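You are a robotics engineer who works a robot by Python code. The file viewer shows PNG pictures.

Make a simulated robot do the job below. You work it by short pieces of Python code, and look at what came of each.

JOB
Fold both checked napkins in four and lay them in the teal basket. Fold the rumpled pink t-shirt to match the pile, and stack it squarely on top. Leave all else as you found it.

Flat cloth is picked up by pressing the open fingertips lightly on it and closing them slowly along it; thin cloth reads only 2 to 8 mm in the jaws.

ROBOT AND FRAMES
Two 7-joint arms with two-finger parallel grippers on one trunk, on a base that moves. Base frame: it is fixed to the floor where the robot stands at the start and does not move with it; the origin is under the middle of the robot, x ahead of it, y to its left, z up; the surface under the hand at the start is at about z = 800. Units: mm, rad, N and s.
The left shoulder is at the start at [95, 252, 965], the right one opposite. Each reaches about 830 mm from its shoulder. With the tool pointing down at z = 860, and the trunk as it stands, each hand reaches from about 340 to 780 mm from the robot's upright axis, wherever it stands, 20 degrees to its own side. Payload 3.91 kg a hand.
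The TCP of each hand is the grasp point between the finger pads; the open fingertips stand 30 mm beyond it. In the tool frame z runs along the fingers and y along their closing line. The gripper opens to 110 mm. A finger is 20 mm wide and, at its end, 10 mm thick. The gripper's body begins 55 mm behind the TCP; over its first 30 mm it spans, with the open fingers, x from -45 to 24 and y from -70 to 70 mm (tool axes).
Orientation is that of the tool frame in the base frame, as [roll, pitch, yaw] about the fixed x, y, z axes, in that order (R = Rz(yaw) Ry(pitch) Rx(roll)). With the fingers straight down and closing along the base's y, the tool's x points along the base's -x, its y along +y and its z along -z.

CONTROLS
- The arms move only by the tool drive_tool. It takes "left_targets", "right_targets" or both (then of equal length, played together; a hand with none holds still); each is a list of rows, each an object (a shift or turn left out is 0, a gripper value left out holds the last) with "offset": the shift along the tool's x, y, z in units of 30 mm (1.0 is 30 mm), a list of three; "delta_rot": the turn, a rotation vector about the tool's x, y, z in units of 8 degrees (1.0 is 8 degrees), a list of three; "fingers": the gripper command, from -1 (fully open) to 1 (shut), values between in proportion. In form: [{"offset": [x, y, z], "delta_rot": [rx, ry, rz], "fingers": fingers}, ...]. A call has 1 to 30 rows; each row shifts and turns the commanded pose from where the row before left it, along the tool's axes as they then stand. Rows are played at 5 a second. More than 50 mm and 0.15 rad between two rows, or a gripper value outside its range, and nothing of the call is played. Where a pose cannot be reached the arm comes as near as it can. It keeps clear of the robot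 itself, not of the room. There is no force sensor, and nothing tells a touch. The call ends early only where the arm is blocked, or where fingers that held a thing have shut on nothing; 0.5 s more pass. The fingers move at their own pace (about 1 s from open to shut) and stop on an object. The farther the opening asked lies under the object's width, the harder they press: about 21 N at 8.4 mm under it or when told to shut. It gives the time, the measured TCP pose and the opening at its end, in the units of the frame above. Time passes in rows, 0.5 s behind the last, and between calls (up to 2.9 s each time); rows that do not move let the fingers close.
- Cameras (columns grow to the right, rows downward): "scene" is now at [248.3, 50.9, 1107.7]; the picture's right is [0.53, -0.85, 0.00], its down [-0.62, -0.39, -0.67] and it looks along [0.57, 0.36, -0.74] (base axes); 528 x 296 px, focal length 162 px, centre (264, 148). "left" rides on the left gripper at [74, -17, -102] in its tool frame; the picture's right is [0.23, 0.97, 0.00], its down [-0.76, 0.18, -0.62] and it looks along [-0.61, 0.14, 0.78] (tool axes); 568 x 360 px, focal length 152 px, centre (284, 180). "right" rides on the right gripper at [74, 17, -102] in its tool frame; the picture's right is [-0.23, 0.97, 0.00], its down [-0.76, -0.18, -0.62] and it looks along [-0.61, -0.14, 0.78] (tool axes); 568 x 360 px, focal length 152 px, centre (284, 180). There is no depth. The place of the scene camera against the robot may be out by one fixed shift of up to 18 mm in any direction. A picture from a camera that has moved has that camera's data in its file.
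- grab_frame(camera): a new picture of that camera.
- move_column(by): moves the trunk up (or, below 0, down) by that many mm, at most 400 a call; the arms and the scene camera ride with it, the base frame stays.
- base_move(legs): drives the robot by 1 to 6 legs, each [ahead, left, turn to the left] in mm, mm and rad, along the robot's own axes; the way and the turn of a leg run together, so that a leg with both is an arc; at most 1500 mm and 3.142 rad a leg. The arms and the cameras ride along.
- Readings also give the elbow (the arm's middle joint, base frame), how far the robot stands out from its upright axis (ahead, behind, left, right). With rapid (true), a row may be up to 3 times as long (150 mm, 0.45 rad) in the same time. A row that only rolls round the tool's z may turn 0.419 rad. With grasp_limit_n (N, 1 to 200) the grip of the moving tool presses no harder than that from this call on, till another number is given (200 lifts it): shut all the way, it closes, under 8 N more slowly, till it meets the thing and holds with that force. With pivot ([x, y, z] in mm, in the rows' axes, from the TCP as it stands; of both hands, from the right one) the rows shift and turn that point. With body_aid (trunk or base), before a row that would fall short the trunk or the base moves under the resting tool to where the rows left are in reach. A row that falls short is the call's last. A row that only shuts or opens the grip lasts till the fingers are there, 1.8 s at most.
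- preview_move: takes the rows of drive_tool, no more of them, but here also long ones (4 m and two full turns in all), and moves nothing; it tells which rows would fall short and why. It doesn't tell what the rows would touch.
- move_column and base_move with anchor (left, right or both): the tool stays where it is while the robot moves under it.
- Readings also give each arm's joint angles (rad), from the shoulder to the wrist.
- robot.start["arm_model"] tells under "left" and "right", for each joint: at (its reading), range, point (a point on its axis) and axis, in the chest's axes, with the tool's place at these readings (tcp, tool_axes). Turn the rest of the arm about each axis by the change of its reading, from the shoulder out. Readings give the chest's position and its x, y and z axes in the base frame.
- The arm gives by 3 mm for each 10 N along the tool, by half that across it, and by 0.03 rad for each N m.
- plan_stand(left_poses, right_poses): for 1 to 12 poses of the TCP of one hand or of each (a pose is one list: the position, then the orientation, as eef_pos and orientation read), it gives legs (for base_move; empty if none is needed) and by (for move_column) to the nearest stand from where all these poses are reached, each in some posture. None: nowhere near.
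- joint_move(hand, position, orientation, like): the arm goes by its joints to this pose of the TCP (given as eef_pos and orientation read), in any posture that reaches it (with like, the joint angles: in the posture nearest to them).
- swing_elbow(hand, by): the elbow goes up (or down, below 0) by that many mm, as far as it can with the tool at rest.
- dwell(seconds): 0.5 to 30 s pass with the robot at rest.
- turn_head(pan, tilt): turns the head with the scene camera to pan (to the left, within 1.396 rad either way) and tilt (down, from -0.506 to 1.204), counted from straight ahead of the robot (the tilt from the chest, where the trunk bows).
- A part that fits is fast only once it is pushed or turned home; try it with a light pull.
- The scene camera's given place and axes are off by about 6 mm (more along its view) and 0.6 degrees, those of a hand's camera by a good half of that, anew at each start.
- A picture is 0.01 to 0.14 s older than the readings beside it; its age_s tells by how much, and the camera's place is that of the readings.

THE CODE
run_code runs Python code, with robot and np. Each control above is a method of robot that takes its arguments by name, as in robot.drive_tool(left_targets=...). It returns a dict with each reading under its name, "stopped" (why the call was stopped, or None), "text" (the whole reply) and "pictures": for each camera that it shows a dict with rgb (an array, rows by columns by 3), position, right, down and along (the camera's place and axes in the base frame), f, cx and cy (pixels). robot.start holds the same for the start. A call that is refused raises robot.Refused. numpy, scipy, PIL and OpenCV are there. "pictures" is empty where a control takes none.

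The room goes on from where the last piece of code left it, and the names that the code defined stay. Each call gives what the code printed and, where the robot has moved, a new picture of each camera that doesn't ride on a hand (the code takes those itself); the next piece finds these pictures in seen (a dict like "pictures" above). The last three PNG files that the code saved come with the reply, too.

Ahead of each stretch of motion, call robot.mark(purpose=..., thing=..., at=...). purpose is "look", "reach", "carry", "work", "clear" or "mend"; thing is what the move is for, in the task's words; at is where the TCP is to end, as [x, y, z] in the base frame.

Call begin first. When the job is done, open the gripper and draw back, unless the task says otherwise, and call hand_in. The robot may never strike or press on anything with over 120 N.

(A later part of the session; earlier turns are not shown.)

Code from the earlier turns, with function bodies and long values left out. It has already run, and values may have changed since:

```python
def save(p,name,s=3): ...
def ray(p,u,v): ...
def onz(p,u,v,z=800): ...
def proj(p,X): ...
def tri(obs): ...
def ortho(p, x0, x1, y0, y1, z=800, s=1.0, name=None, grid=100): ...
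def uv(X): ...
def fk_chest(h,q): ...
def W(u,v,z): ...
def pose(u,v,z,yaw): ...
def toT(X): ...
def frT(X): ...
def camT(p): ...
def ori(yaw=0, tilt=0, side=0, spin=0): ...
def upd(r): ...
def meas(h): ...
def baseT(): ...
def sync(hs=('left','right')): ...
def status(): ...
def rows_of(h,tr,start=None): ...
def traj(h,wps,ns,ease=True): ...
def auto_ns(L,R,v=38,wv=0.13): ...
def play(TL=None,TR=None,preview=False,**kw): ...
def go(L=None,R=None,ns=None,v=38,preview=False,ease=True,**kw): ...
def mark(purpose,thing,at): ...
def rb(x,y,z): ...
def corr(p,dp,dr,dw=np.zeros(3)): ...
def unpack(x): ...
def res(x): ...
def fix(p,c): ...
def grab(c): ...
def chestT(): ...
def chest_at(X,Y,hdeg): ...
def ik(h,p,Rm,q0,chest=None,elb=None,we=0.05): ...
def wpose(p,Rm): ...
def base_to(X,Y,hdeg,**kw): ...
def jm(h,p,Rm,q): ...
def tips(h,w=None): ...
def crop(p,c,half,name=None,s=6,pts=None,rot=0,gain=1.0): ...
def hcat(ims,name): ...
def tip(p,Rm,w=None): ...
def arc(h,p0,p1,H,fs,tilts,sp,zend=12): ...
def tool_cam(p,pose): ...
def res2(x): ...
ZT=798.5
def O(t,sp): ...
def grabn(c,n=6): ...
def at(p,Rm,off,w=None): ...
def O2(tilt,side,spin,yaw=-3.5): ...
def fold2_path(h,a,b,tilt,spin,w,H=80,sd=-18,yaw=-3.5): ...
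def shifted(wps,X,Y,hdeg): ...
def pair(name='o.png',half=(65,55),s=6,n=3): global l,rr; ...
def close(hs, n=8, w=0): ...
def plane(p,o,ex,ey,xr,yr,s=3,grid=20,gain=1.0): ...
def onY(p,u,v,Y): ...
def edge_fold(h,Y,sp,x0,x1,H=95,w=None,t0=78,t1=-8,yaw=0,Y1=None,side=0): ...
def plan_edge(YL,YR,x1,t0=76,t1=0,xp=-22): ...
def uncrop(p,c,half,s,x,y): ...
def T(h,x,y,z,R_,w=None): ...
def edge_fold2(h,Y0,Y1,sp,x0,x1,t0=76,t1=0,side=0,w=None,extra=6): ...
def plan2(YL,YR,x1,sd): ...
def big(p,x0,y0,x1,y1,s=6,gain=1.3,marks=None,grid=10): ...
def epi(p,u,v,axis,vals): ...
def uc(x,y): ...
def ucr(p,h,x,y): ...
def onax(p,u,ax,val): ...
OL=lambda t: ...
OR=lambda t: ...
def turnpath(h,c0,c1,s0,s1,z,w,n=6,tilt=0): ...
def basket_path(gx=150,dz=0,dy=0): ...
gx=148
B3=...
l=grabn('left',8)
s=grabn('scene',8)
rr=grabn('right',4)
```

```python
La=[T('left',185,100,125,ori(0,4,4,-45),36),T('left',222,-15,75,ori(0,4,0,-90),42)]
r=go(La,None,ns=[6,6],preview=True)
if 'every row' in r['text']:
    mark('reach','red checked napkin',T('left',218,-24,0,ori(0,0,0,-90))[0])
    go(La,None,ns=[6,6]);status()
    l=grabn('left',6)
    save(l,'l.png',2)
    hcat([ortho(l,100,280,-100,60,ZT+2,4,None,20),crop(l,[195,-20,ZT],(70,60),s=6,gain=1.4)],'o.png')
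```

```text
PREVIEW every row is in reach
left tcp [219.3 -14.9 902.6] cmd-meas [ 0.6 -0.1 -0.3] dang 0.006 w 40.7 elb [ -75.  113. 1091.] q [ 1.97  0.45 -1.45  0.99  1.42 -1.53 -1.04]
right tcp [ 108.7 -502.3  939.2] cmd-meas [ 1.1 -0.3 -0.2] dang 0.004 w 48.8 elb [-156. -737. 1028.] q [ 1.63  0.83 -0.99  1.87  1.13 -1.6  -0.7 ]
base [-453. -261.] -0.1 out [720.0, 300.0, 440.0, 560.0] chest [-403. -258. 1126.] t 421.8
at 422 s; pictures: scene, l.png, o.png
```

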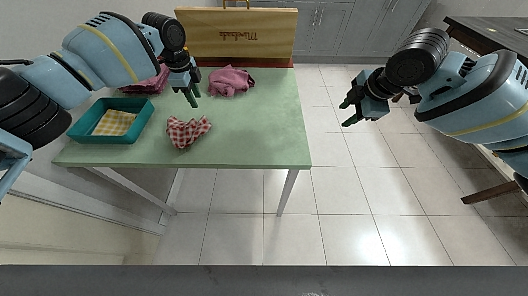

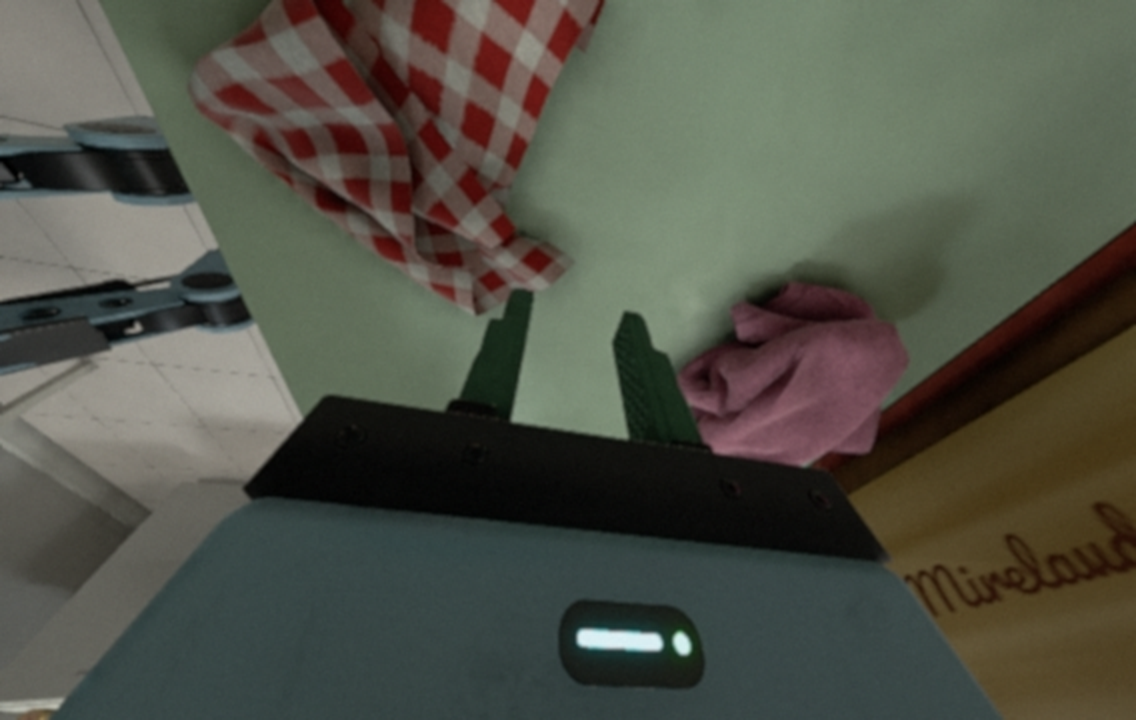

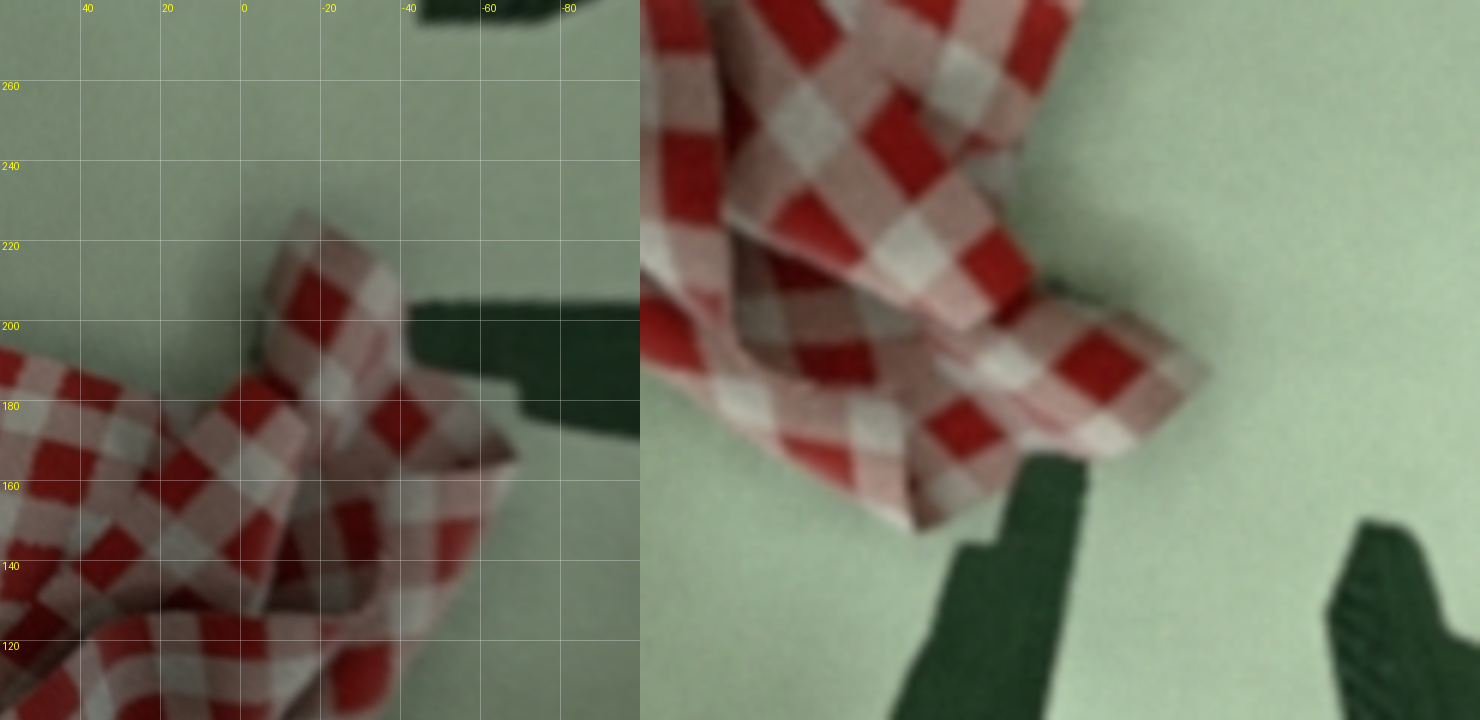

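```python
Rv=ori(0,0,0,-90)
go([T('left',215,-21,20,Rv,42),T('left',215,-21,-2,Rv,42)],None,ns=[3,3]);status()
l=grabn('left',3);I1=crop(l,tips('left').mean(0),(60,50),s=6,gain=1.4)
close(['left'],8);status()
l=grabn('left',3);hcat([I1,crop(l,tips('left').mean(0),(60,50),s=6,gain=1.4)],'o.png')
```

```text
left tcp [214.6 -20.3 828.3] cmd-meas [ 0.4 -0.7 -2.9] dang 0.005 w 40.7 elb [ -72.   89. 1057.] q [ 1.87  0.38 -1.49  0.84  1.42 -1.46 -1.11]
right tcp [ 108.3 -502.5  939.4] cmd-meas [ 1.5 -0.1 -0.4] dang 0.004 w 48.8 elb [-156. -737. 1029.] q [ 1.63  0.83 -0.99  1.87  1.13 -1.59 -0.7 ]
base [-453. -261.] -0.1 out [720.0, 300.0, 420.0, 560.0] chest [-403. -258. 1127.] t 423.4
left tcp [214.5 -20.7 828.3] cmd-meas [ 0.5 -0.3 -3.2] dang 0.007 w 1.3 elb [ -71.   88. 1057.] q [ 1.87  0.37 -1.48  0.83  1.43 -1.46 -1.12]
right tcp [ 108.4 -502.5  939.3] cmd-meas [ 1.4 -0.1 -0.3] dang 0.004 w 48.8 elb [-156. -737. 1029.] q [ 1.63  0.83 -0.99  1.87  1.13 -1.59 -0.7 ]
base [-453. -261.] -0.1 out [720.0, 300.0, 410.0, 560.0] chest [-403. -258. 1127.] t 427.0
at 427 s; pictures: scene, o.png
```

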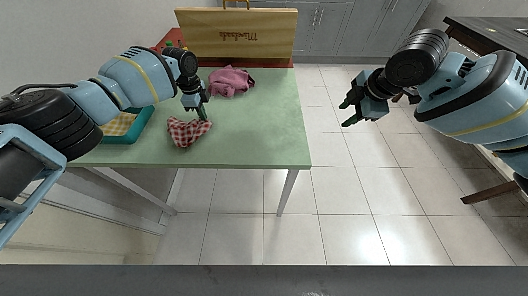

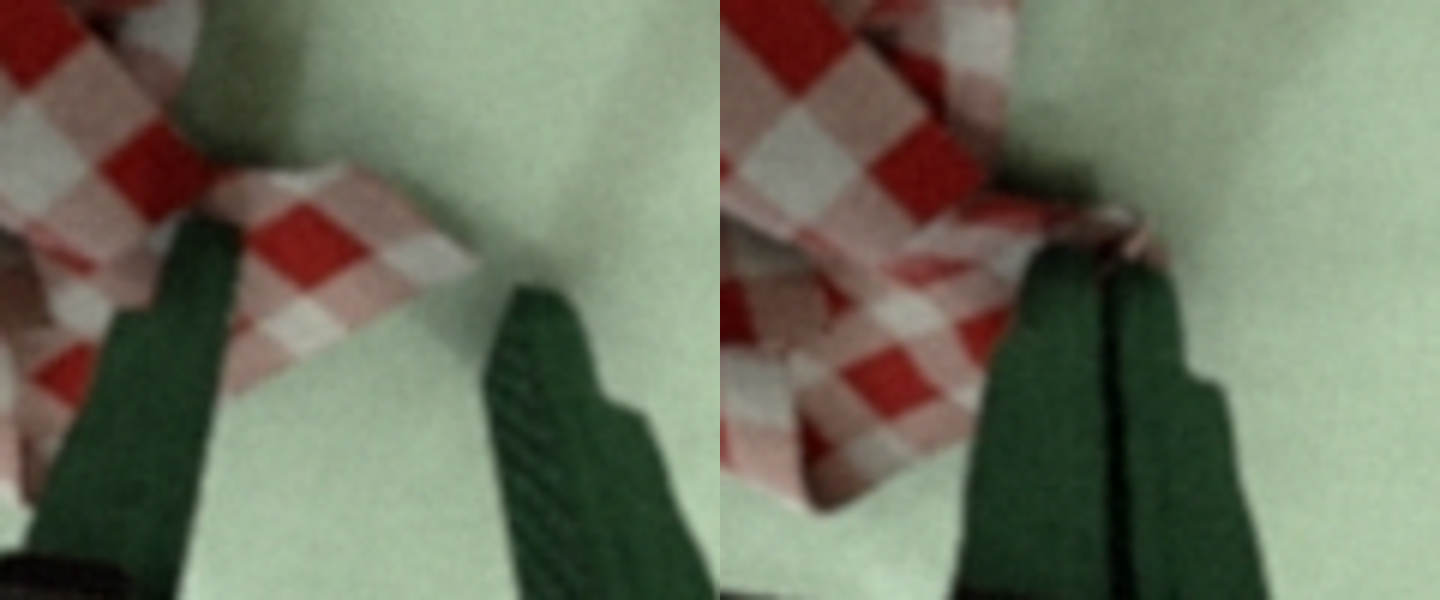

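```python
mark('work','red checked napkin',T('left',150,-130,380,ori(0,10,0,-90))[0])
go([T('left',205,-28,70,ori(0,3,0,-90),0)],None,ns=[4]);status()
l=grabn('left',3);crop(l,tips('left').mean(0),(100,80),'o.png',s=5,gain=1.4)
```

```text
left tcp [202.2 -27.3 898.6] cmd-meas [ 1.2 -0.7 -1.2] dang 0.004 w 1.3 elb [ -78.  121. 1090.] q [ 1.96  0.48 -1.47  1.08  1.44 -1.53 -0.97]
right tcp [ 108.6 -502.4  939.2] cmd-meas [ 1.2 -0.2 -0.2] dang 0.004 w 48.8 elb [-157. -737. 1029.] q [ 1.62  0.83 -1.    1.87  1.13 -1.59 -0.7 ]
base [-453. -261.] -0.1 out [710.0, 300.0, 450.0, 560.0] chest [-403. -258. 1128.] t 428.2
at 428 s; pictures: scene, o.png
```

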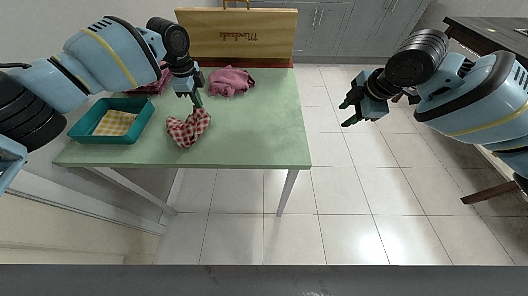

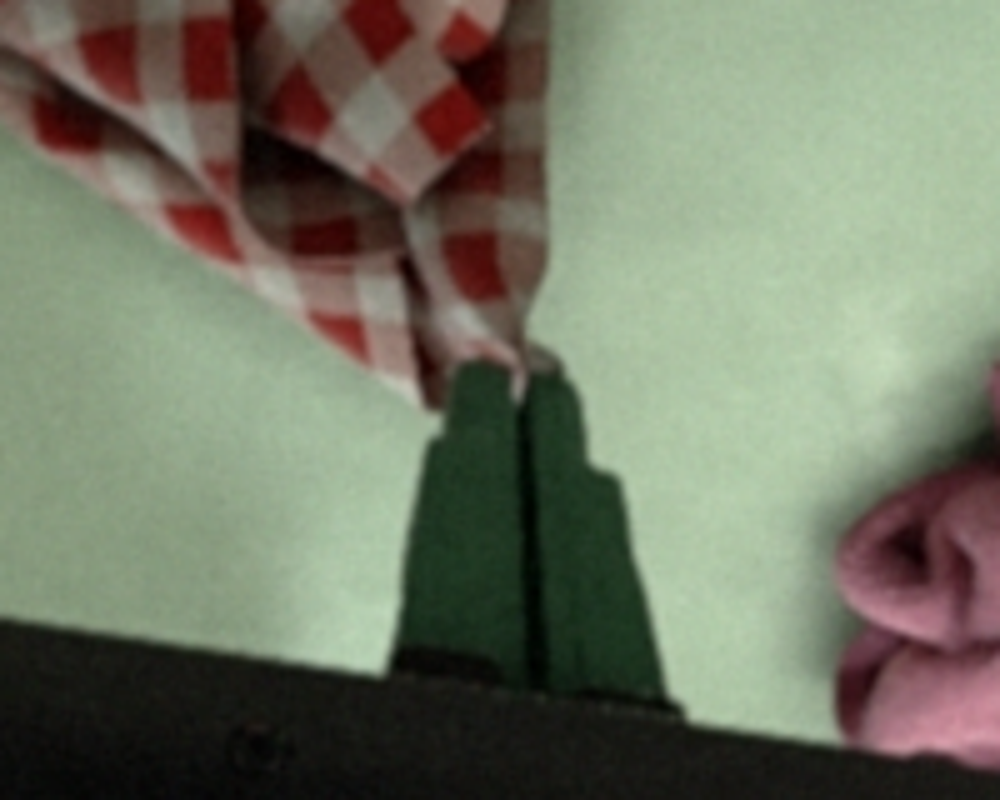

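```python
La=[T('left',170,-40,210,ori(0,15,-5,-90),0),T('left',140,-130,390,ori(0,38,-15,-90),0)]
Ra=[T('right',60,-460,135,ori(15,42,3,90),60),T('right',20,-340,150,ori(30,68,0,90),70)]
r=go(La,Ra,ns=[6,8],preview=True)
if 'every row' in r['text']:
    mark('work','red checked napkin',La[-1][0])
    go(La,Ra,ns=[6,8]);status()
    l=grabn('left',3);rr=grabn('right',3);s=grabn('scene',3)
    c=[140,-130,990]
    hcat([crop(s,c,(45,70),s=6),crop(rr,c,(110,90),s=4,rot=90,gain=1.2)],'o.png');save(l,'l.png',2)
```

```text
PREVIEW right hand would fall short: row 13 (row 13: joint 4 at its end (1 is at the shoulder); short by 13.0 mm and 0.07 rad; the last pose is in reach with the trunk moved by 50.0 mm; with body_aid the robot looks for a place from which the rows are in reach)
at 428 s; pictures: scene
```

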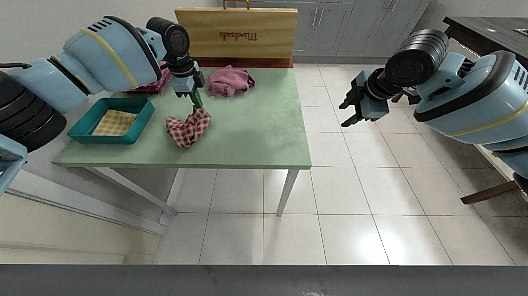

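```python
La=[T('left',180,-40,210,ori(0,15,-5,-90),0),T('left',185,-130,390,ori(0,38,-15,-90),0)]
Ra=[T('right',110,-440,130,ori(20,40,3,90),60),T('right',95,-280,140,ori(45,68,0,90),70)]
r=go(La,Ra,ns=[6,8],preview=True)
if 'every row' in r['text']:
    mark('work','red checked napkin',La[-1][0])
    go(La,Ra,ns=[6,8]);status()
    l=grabn('left',3);rr=grabn('right',3);s=grabn('scene',3)
    c=[185,-130,990]
    hcat([crop(s,c,(45,70),s=6),crop(rr,c,(110,90),s=4,rot=-90,gain=1.2)],'o.png');save(l,'l.png',2)
```

```text
PREVIEW every row is in reach
left tcp [ 166.5 -121.8 1211.1] cmd-meas [ 0.7 -0.4 -0.9] dang 0.004 w 1.3 elb [-102.  147. 1207.] q [ 2.33  0.56 -1.23  1.52  1.4  -1.47 -0.68]
right tcp [  74.4 -299.2  952.4] cmd-meas [ 0.9 -0.4 -0.3] dang 0.004 w 70.4 elb [-168. -699.  949.] q [ 1.35  0.68 -1.06  2.15  0.5  -0.82 -0.93]
base [-453. -261.] -0.1 out [650.0, 300.0, 480.0, 520.0] chest [-403. -258. 1128.] t 431.8
at 433 s; pictures: scene, o.png, l.png
```

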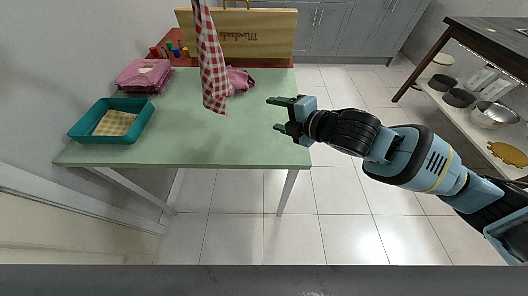

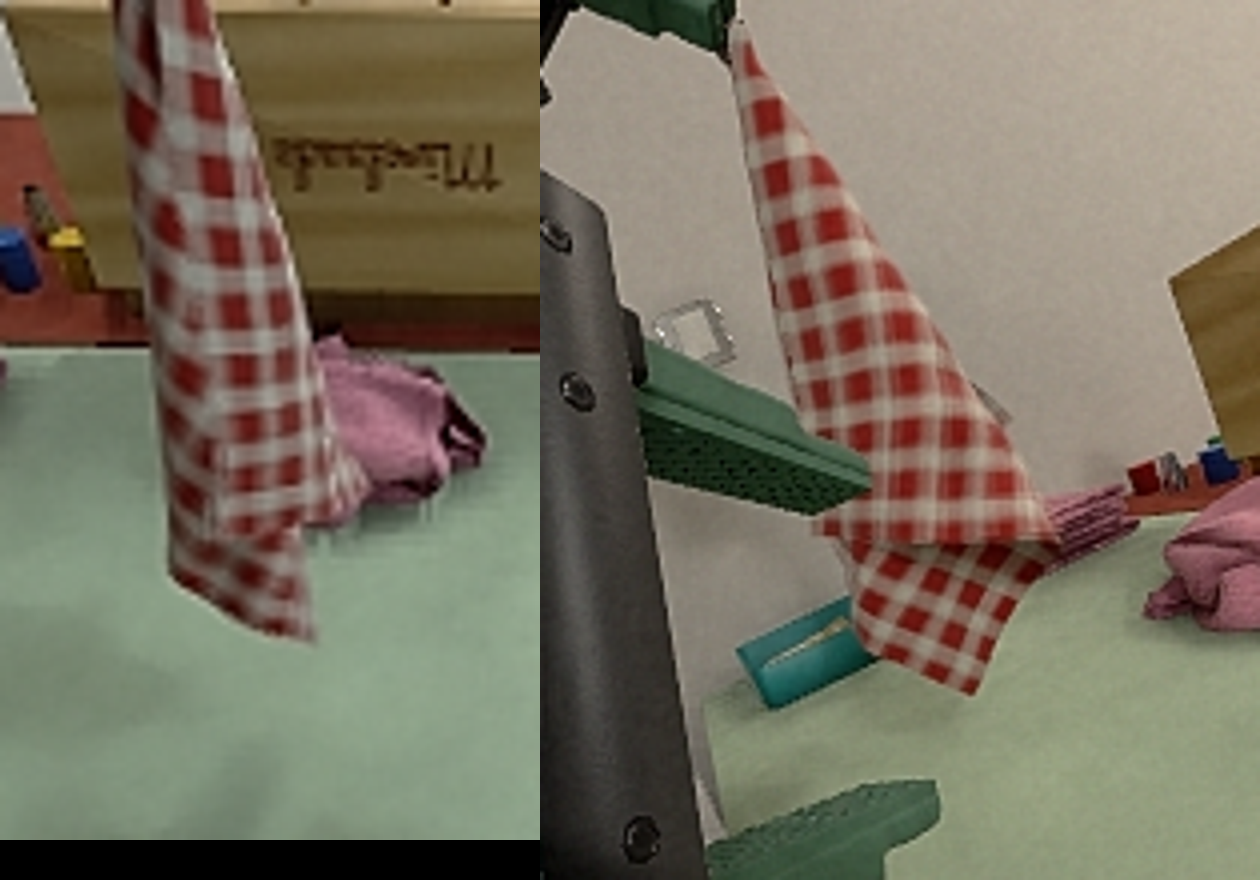

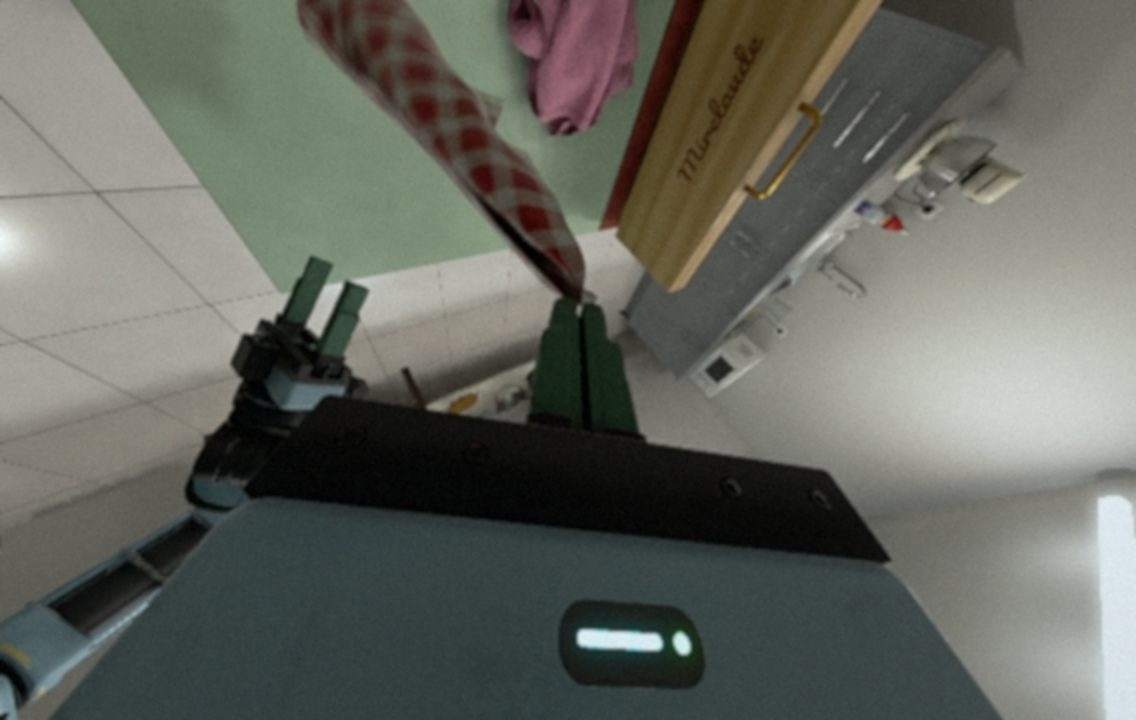

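```python
l=grabn('left',6);rr=grabn('right',6);s=grabn('scene',6)
u=proj(rr,[160,-140,950])[0];print(u)
I1=big(rr,int(u[0])-70,int(u[1])-70,int(u[0])+70,int(u[1])+60,s=6,gain=1.2)
I2=big(s,190,50,245,120,s=11,gain=1.2,grid=5)
hcat([I1,I2],'o.png')
big(l,130,0,310,160,s=5,gain=1.7).save('l.png')
```

```text
[260.51754493 151.99276988]
at 435 s; pictures: o.png, l.png
```

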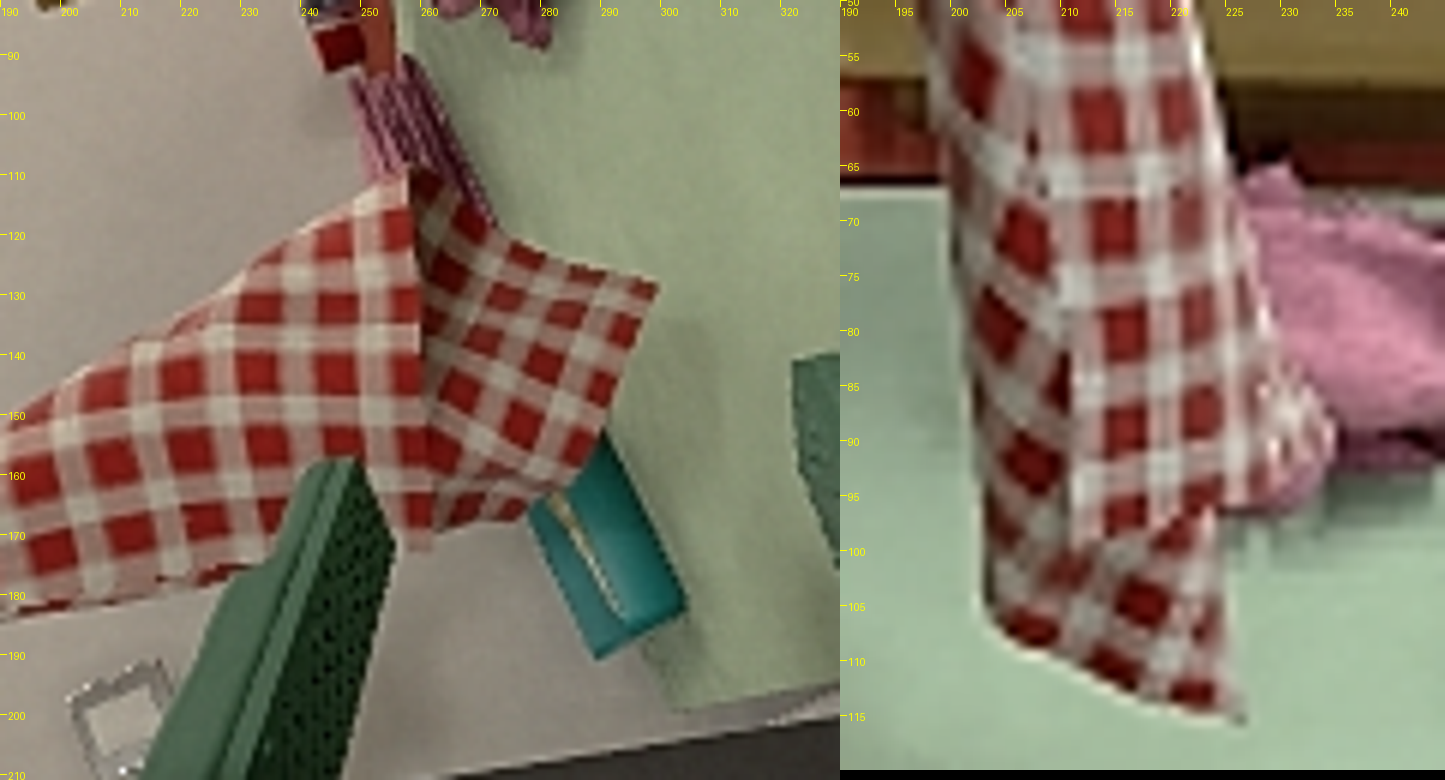

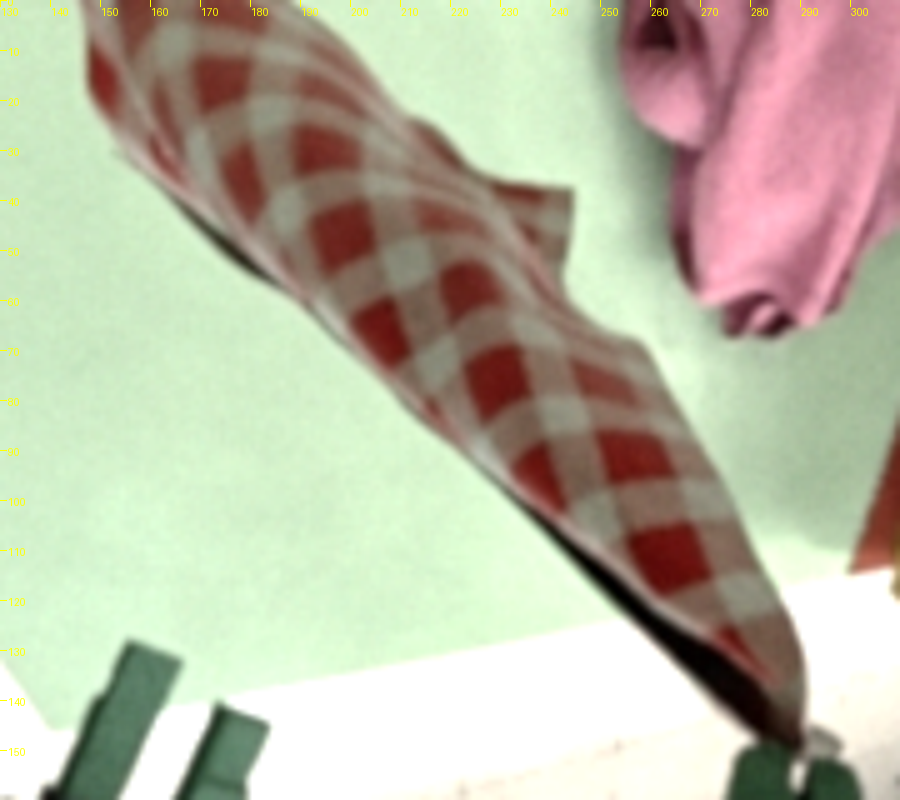

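```python
for nm,obs in [('B',[(rr,262,172.5),(s,211.5,100),(l,152,30)]),('B2',[(rr,262,172.5),(s,211.5,100)]),('far',[(rr,258,109),(s,235,90)]),('low',[(rr,300,128),(s,227,116)]),('sq1',[(rr,259,165),(s,215.5,96.5)]),('sq2',[(rr,259,154),(s,222,95.5)]),('nearfold',[(rr,277,167),(s,203,106)])]:
    X,e=tri(obs);print(nm,(X-[0,0,ZT]).round(1),e)
I2=big(s,190,50,245,120,s=11,gain=1.2,grid=5,marks=epi(rr,262,172.5,1,[-170,-150,-130,-110])+epi(rr,259,165,1,[-170,-150,-130,-110])+epi(rr,259,154,1,[-170,-150,-130,-110]))
hcat([I2,big(l,130,0,260,100,s=7,gain=1.5,marks=epi(rr,262,172.5,1,[-170,-150,-130,-110]))],'o.png')
```

```text
B [ 128.3 -106.4  162.3] [array([ 0.7, -0. ]), array([-1.6,  0.3]), array([3.9, 5.2])]
B2 [ 127.7 -111.6  163.9] [array([-0.,  0.]), array([-0.,  0.])]
far [ 233.5 -160.6  123.5] [array([-0.1,  0. ]), array([-0.,  0.])]
low [ 181.8 -127.9   51.4] [array([-0.5, -0.1]), array([0. , 0.3])]
sq1 [ 142.9 -120.1  163.9] [array([-0.2, -0. ]), array([-0. ,  0.1])]
sq2 [ 159.4 -134.5  155.5] [array([-0.1, -0. ]), array([-0. ,  0.1])]
nearfold [137.1 -75.2 127.8] [array([-2. , -0.6]), array([0.1, 1.7])]
at 435 s; pictures: o.png
```

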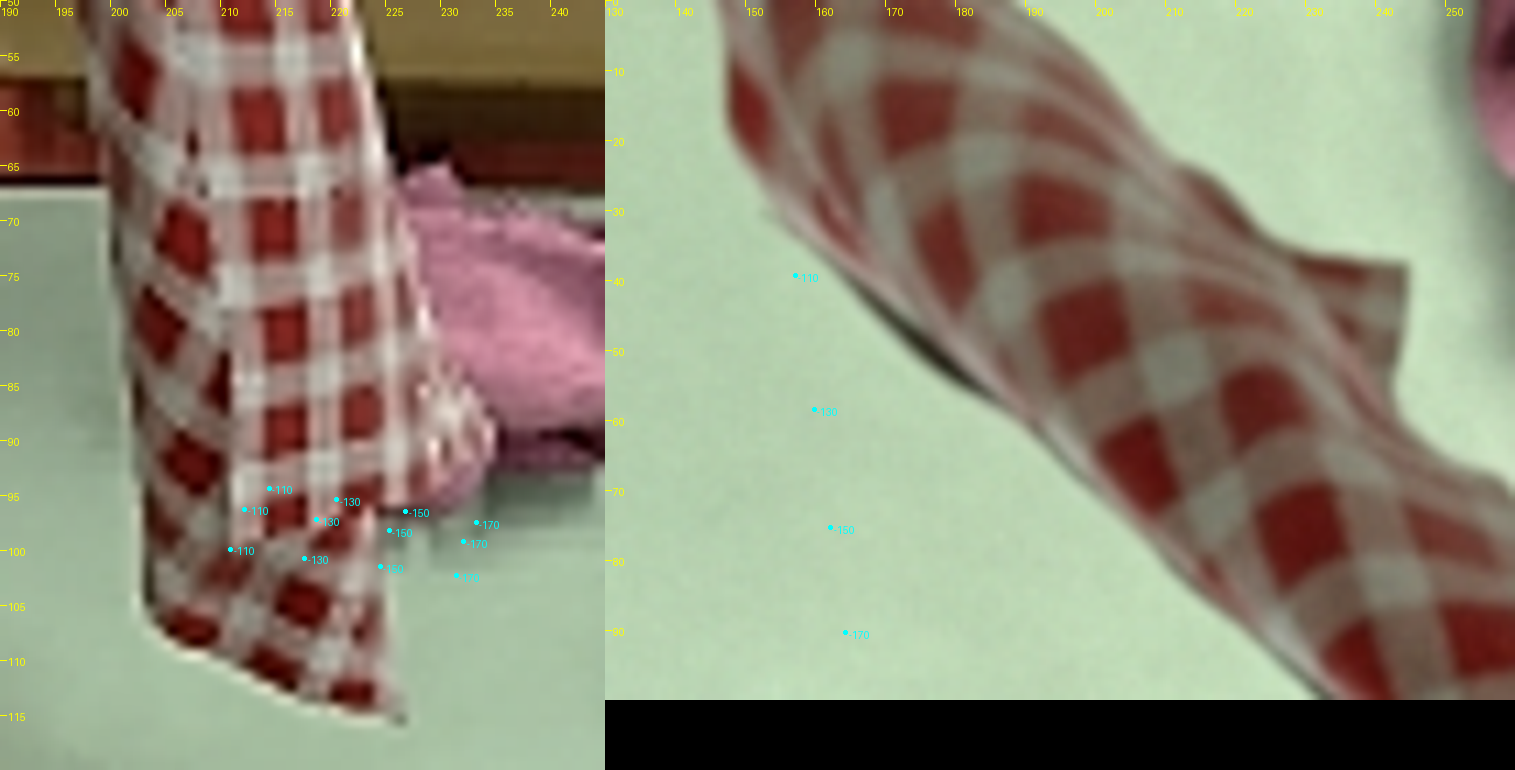

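```python
La=[T('left',195,-160,390,ori(48,38,-15,-90),0)]
Ra=[T('right',85,-200,172,ori(13,72,0,0),44)]
r=go(La,Ra,ns=[14],preview=True)
if 'every row' in r['text']:
    mark('reach','red checked napkin',Ra[-1][0])
    go(La,Ra,ns=[14]);status()
```

```text
PREVIEW every row is in reach
left tcp [ 175.6 -167.9 1210.7] cmd-meas [ 1.7 -0.2 -0.5] dang 0.004 w 1.3 elb [ -81.   33. 1249.] q [ 2.46  0.2  -1.42  1.27  1.15 -1.82  0.11]
right tcp [  56.6 -206.4  982.3] cmd-meas [ 0.6 -0.1 -0.1] dang 0.004 w 45.4 elb [-221. -450.  833.] q [ 0.96 -0.11 -0.87  2.06 -0.46 -1.42  0.58]
base [-453. -261.] -0.1 out [660.0, 300.0, 360.0, 310.0] chest [-403. -258. 1128.] t 438.5
at 439 s; pictures: scene
```

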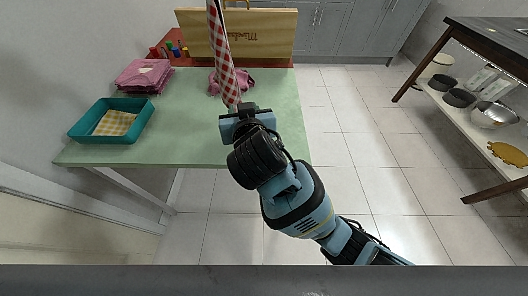

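```python
l=grabn('left',4);rr=grabn('right',4);s=grabn('scene',4)
u=proj(rr,[140,-185,960])[0];v=proj(s,[140,-185,960])[0];print(u,v)
I1=big(rr,int(u[0])-60,int(u[1])-60,int(u[0])+60,int(u[1])+70,s=6,gain=1.3)
I2=big(s,int(v[0])-28,int(v[1])-40,int(v[0])+28,int(v[1])+30,s=11,gain=1.2,grid=5)
hcat([I1,I2],'o.png')
save(l,'l.png',2)
```

```text
[288.1750851  137.29284667] [238.08447986  98.12632832]
at 440 s; pictures: o.png, l.png
```

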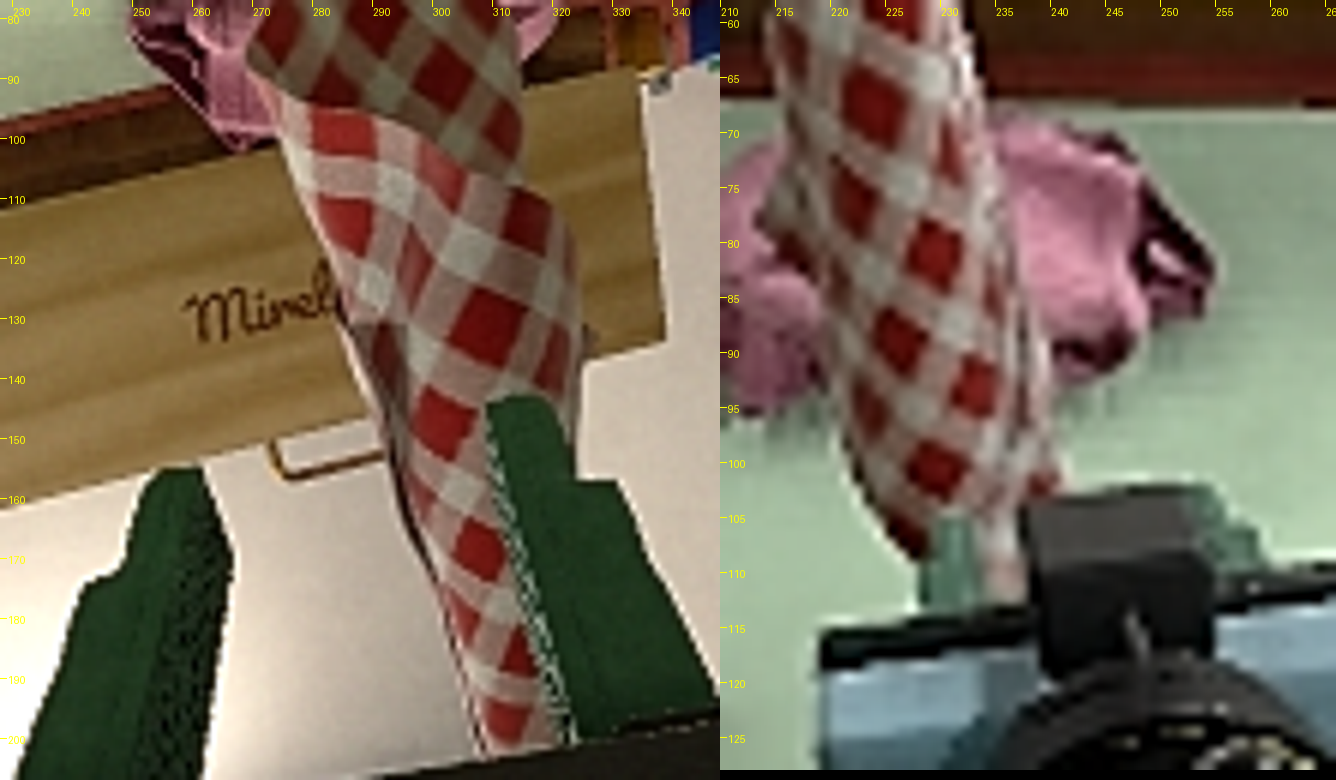

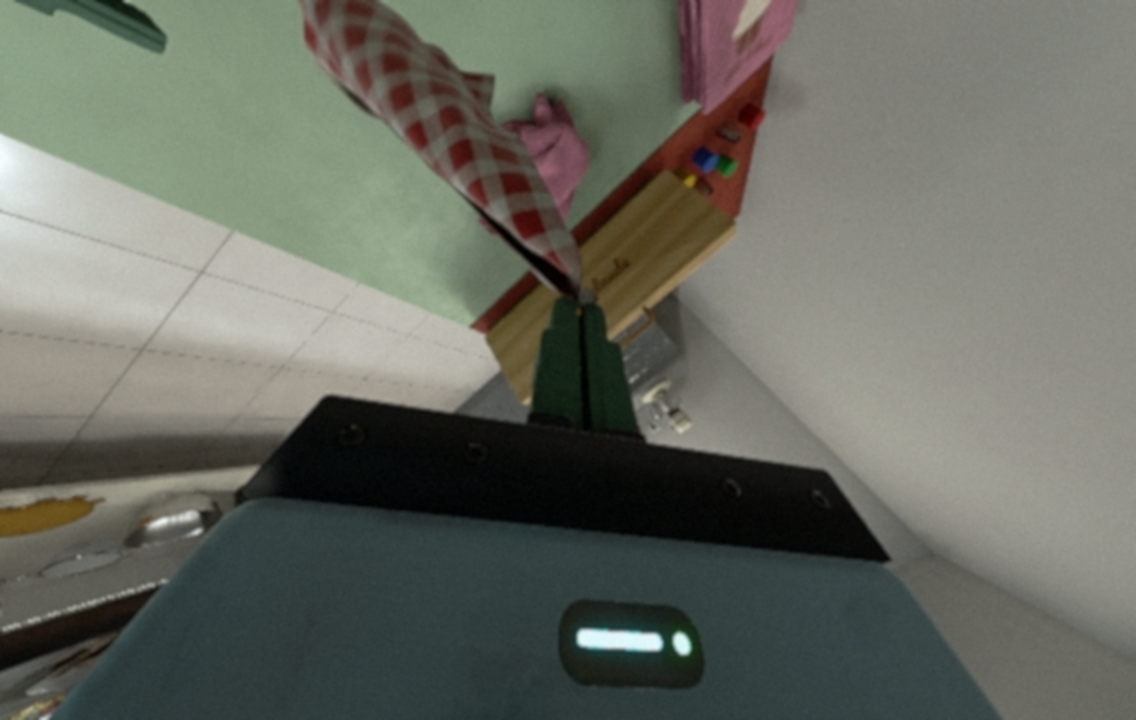

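```python
l=grabn('left',4);rr=grabn('right',4);s=grabn('scene',4)
mk=epi(rr,285,131,0,[110,120,130,140,150,160])
hcat([big(rr,265,105,315,175,s=10,gain=1.3),big(s,222,85,252,115,s=14,gain=1.2,grid=5,marks=mk),big(l,135,0,195,70,s=8,gain=1.5,marks=mk)],'o.png')
print([(m[0]-[0,0,ZT]).round(1) for m in mk])
```

```text
[array([ 110. , -192.3,  151.6]), array([ 120. , -190.8,  152. ]), array([ 130. , -189.2,  152.4]), array([ 140. , -187.6,  152.7]), array([ 150. , -186.1,  153.1]), array([ 160. , -184.5,  153.5])]
at 440 s; pictures: o.png
```

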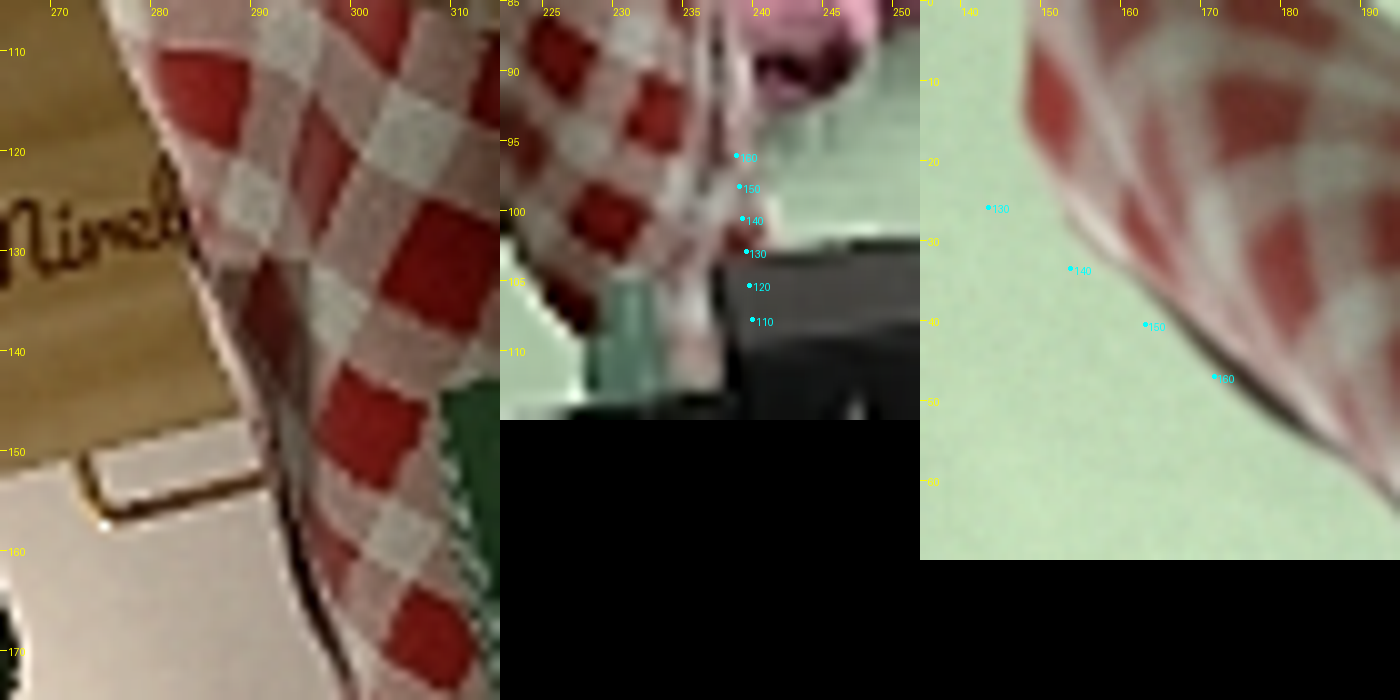

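```python
for nm,obs in [('sqA',[(rr,308,132),(s,229.7,100.3)]),('sqB',[(rr,302,148),(s,233,93)]),('sqC',[(rr,285,114.5),(s,238.7,102)]),('sqD',[(rr,307,168),(s,229.5,81)]),('sqE',[(rr,316,113),(s,227,107)]),('B',[(rr,296,131),(s,236,100.5)]),('B',[(rr,296,131),(l,153,27)]),('sqF',[(rr,319,137),(s,222.5,95)])]:
    X,e=tri(obs);print(nm,(X-[0,0,ZT]).round(1),e)
print(tips('right')-[0,0,ZT])
mk=epi(rr,296,131,0,[120,130,140,150,160])
print([(m[0]-[0,0,ZT]).round(1) for m in mk])
hcat([big(s,215,70,252,115,s=14,gain=1.2,grid=5,marks=mk),big(l,135,0,195,70,s=8,gain=1.5,marks=mk)],'o.png')
```

```text
sqA [ 131.3 -160.9  160.2] [array([-0.7,  0.2]), array([-0.3,  0.1])]
sqB [ 138.2 -171.5  179.4] [array([-1.3,  0.3]), array([-0.6,  0.1])]
sqC [ 159.6 -180.6  132.1] [array([-0.6,  0.1]), array([-0.2,  0. ])]
sqD [ 145.4 -166.8  211.3] [array([-0.7,  0.1]), array([-0.4,  0.1])]
sqE [ 125.5 -149.9  140.3] [array([-1.3,  0.5]), array([-0.5,  0.2])]
B [ 136.  -176.4  155.8] [array([-1.7,  0.4]), array([-0.8,  0.1])]
B [ 134.6 -178.2  156.2] [array([-2.7,  1.1]), array([ 0.9, -3.3])]
sqF [ 141.1 -142.3  170.8] [array([ 0.2, -0.1]), array([ 0.1, -0. ])]
[[  92.4903082  -221.48381862  183.99952815]
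 [  94.70859767 -231.23467332  184.0044745 ]
 [  86.43568589 -222.87087036  164.9885409 ]
 [  88.65397535 -232.62172506  164.99348726]
 [  82.41927403 -177.21493828  183.97707168]
 [  80.20098457 -167.46408358  183.97212532]
 [  76.36465172 -178.60199002  164.96608443]
 [  74.14636226 -168.85113532  164.96113808]]
[array([ 120. , -177.7,  154.9]), array([ 130. , -175.5,  155.4]), array([ 140. , -173.2,  156. ]), array([ 150. , -170.9,  156.5]), array([ 160. , -168.7,  157. ])]
at 440 s; pictures: o.png
```

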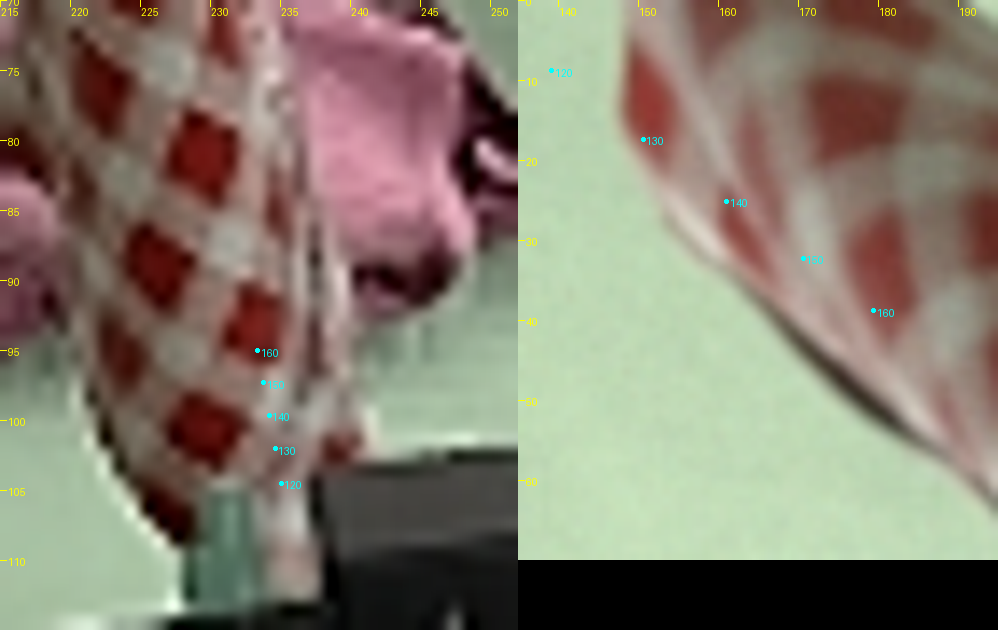

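```python
mk=epi(l,246.5,37.5,2,[ZT+130,ZT+150,ZT+170,ZT+190])
print([(m[0]-[0,0,ZT]).round(1) for m in mk])
mk=[(a,int(b-ZT)) for a,b in mk]
hcat([big(s,200,40,245,105,s=11,gain=1.2,grid=5,marks=mk),big(l,190,0,280,90,s=7,gain=1.5),big(rr,300,100,350,180,s=8,gain=1.3,marks=mk)],'o.png')
```

```text
[array([234.6, -84. , 130. ]), array([224.2, -87.9, 150. ]), array([213.7, -91.9, 170. ]), array([203.3, -95.8, 190. ])]
at 440 s; pictures: o.png
```

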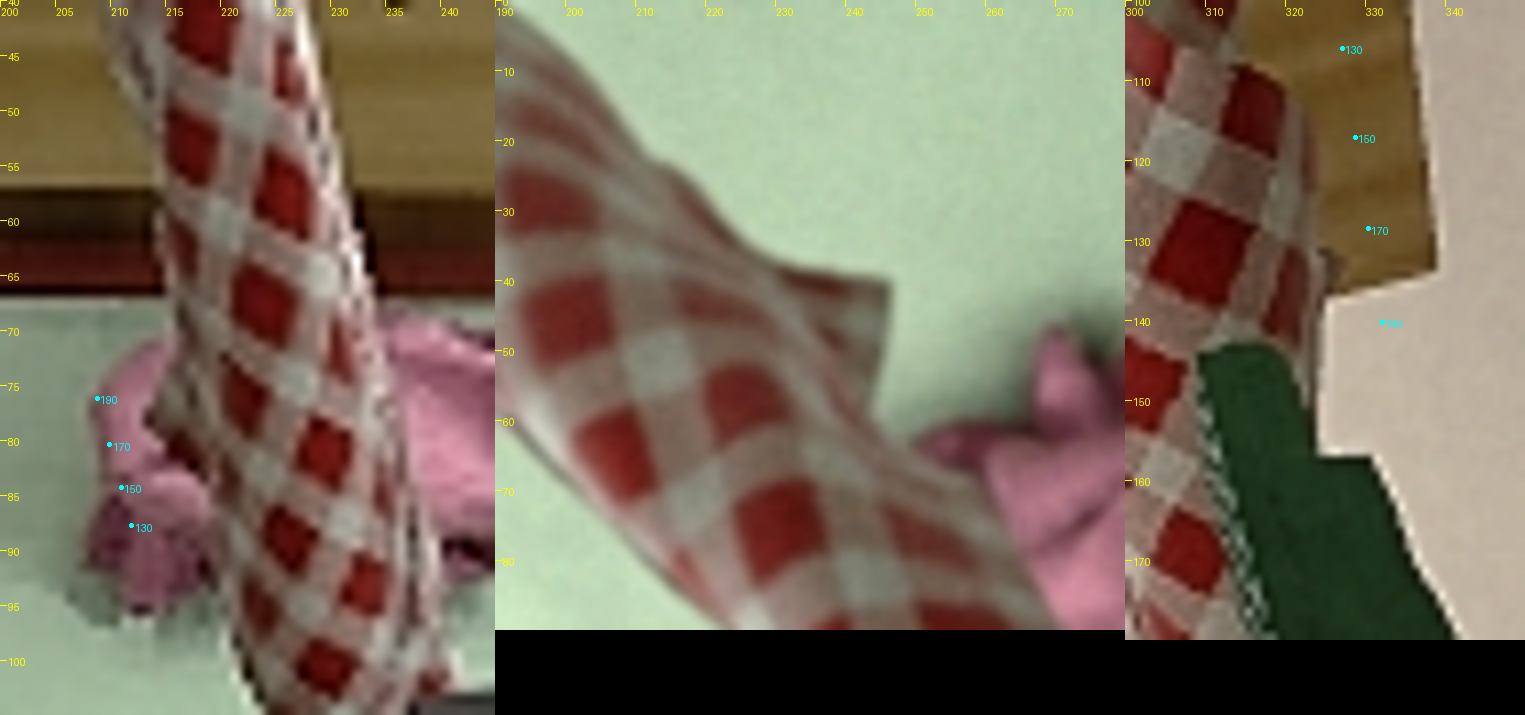

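```python
Rr=ori(17,84,0,0)
Ra=[T('right',115,-230,130,ori(16,82,0,0),46),T('right',200,-212,124,Rr,46),T('right',190,-168,126,Rr,46)]
r=go(None,Ra,ns=[3,4,5],preview=True)
if 'every row' in r['text']:
    go(None,Ra,ns=[3,4,5]);status()
```

```text
PREVIEW every row is in reach
left tcp [ 175.4 -167.8 1211.1] cmd-meas [ 1.9 -0.3 -0.9] dang 0.004 w 1.3 elb [ -81.   33. 1249.] q [ 2.46  0.2  -1.42  1.27  1.15 -1.82  0.11]
right tcp [ 160.9 -176.3  931.2] cmd-meas [ 0.5 -0.4 -1.2] dang 0.004 w 45.4 elb [-199. -460.  845.] q [ 1.03 -0.08 -0.83  1.6  -0.57 -0.83  0.82]
base [-453. -261.] -0.1 out [660.0, 300.0, 360.0, 310.0] chest [-403. -258. 1128.] t 442.6
at 443 s; pictures: scene
```

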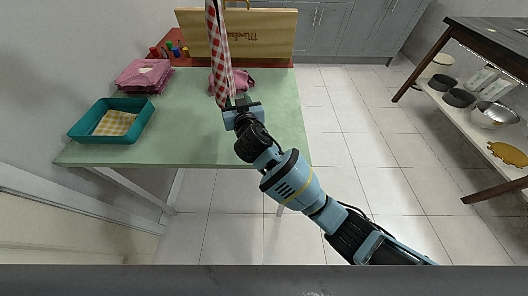

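```python
l=grabn('left',4);rr=grabn('right',4);s=grabn('scene',4)
v=proj(s,[150,-165,950])[0];print(v)
I1=big(rr,220,100,360,215,s=6,gain=1.3)
I2=big(s,int(v[0])-28,int(v[1])-40,int(v[0])+28,int(v[1])+30,s=10,gain=1.2,grid=5)
hcat([I1,I2],'o.png')
big(l,70,0,280,130,s=6,gain=1.5).save('l.png')
```

```text
[232.09770692  98.82325669]
at 444 s; pictures: o.png, l.png
```

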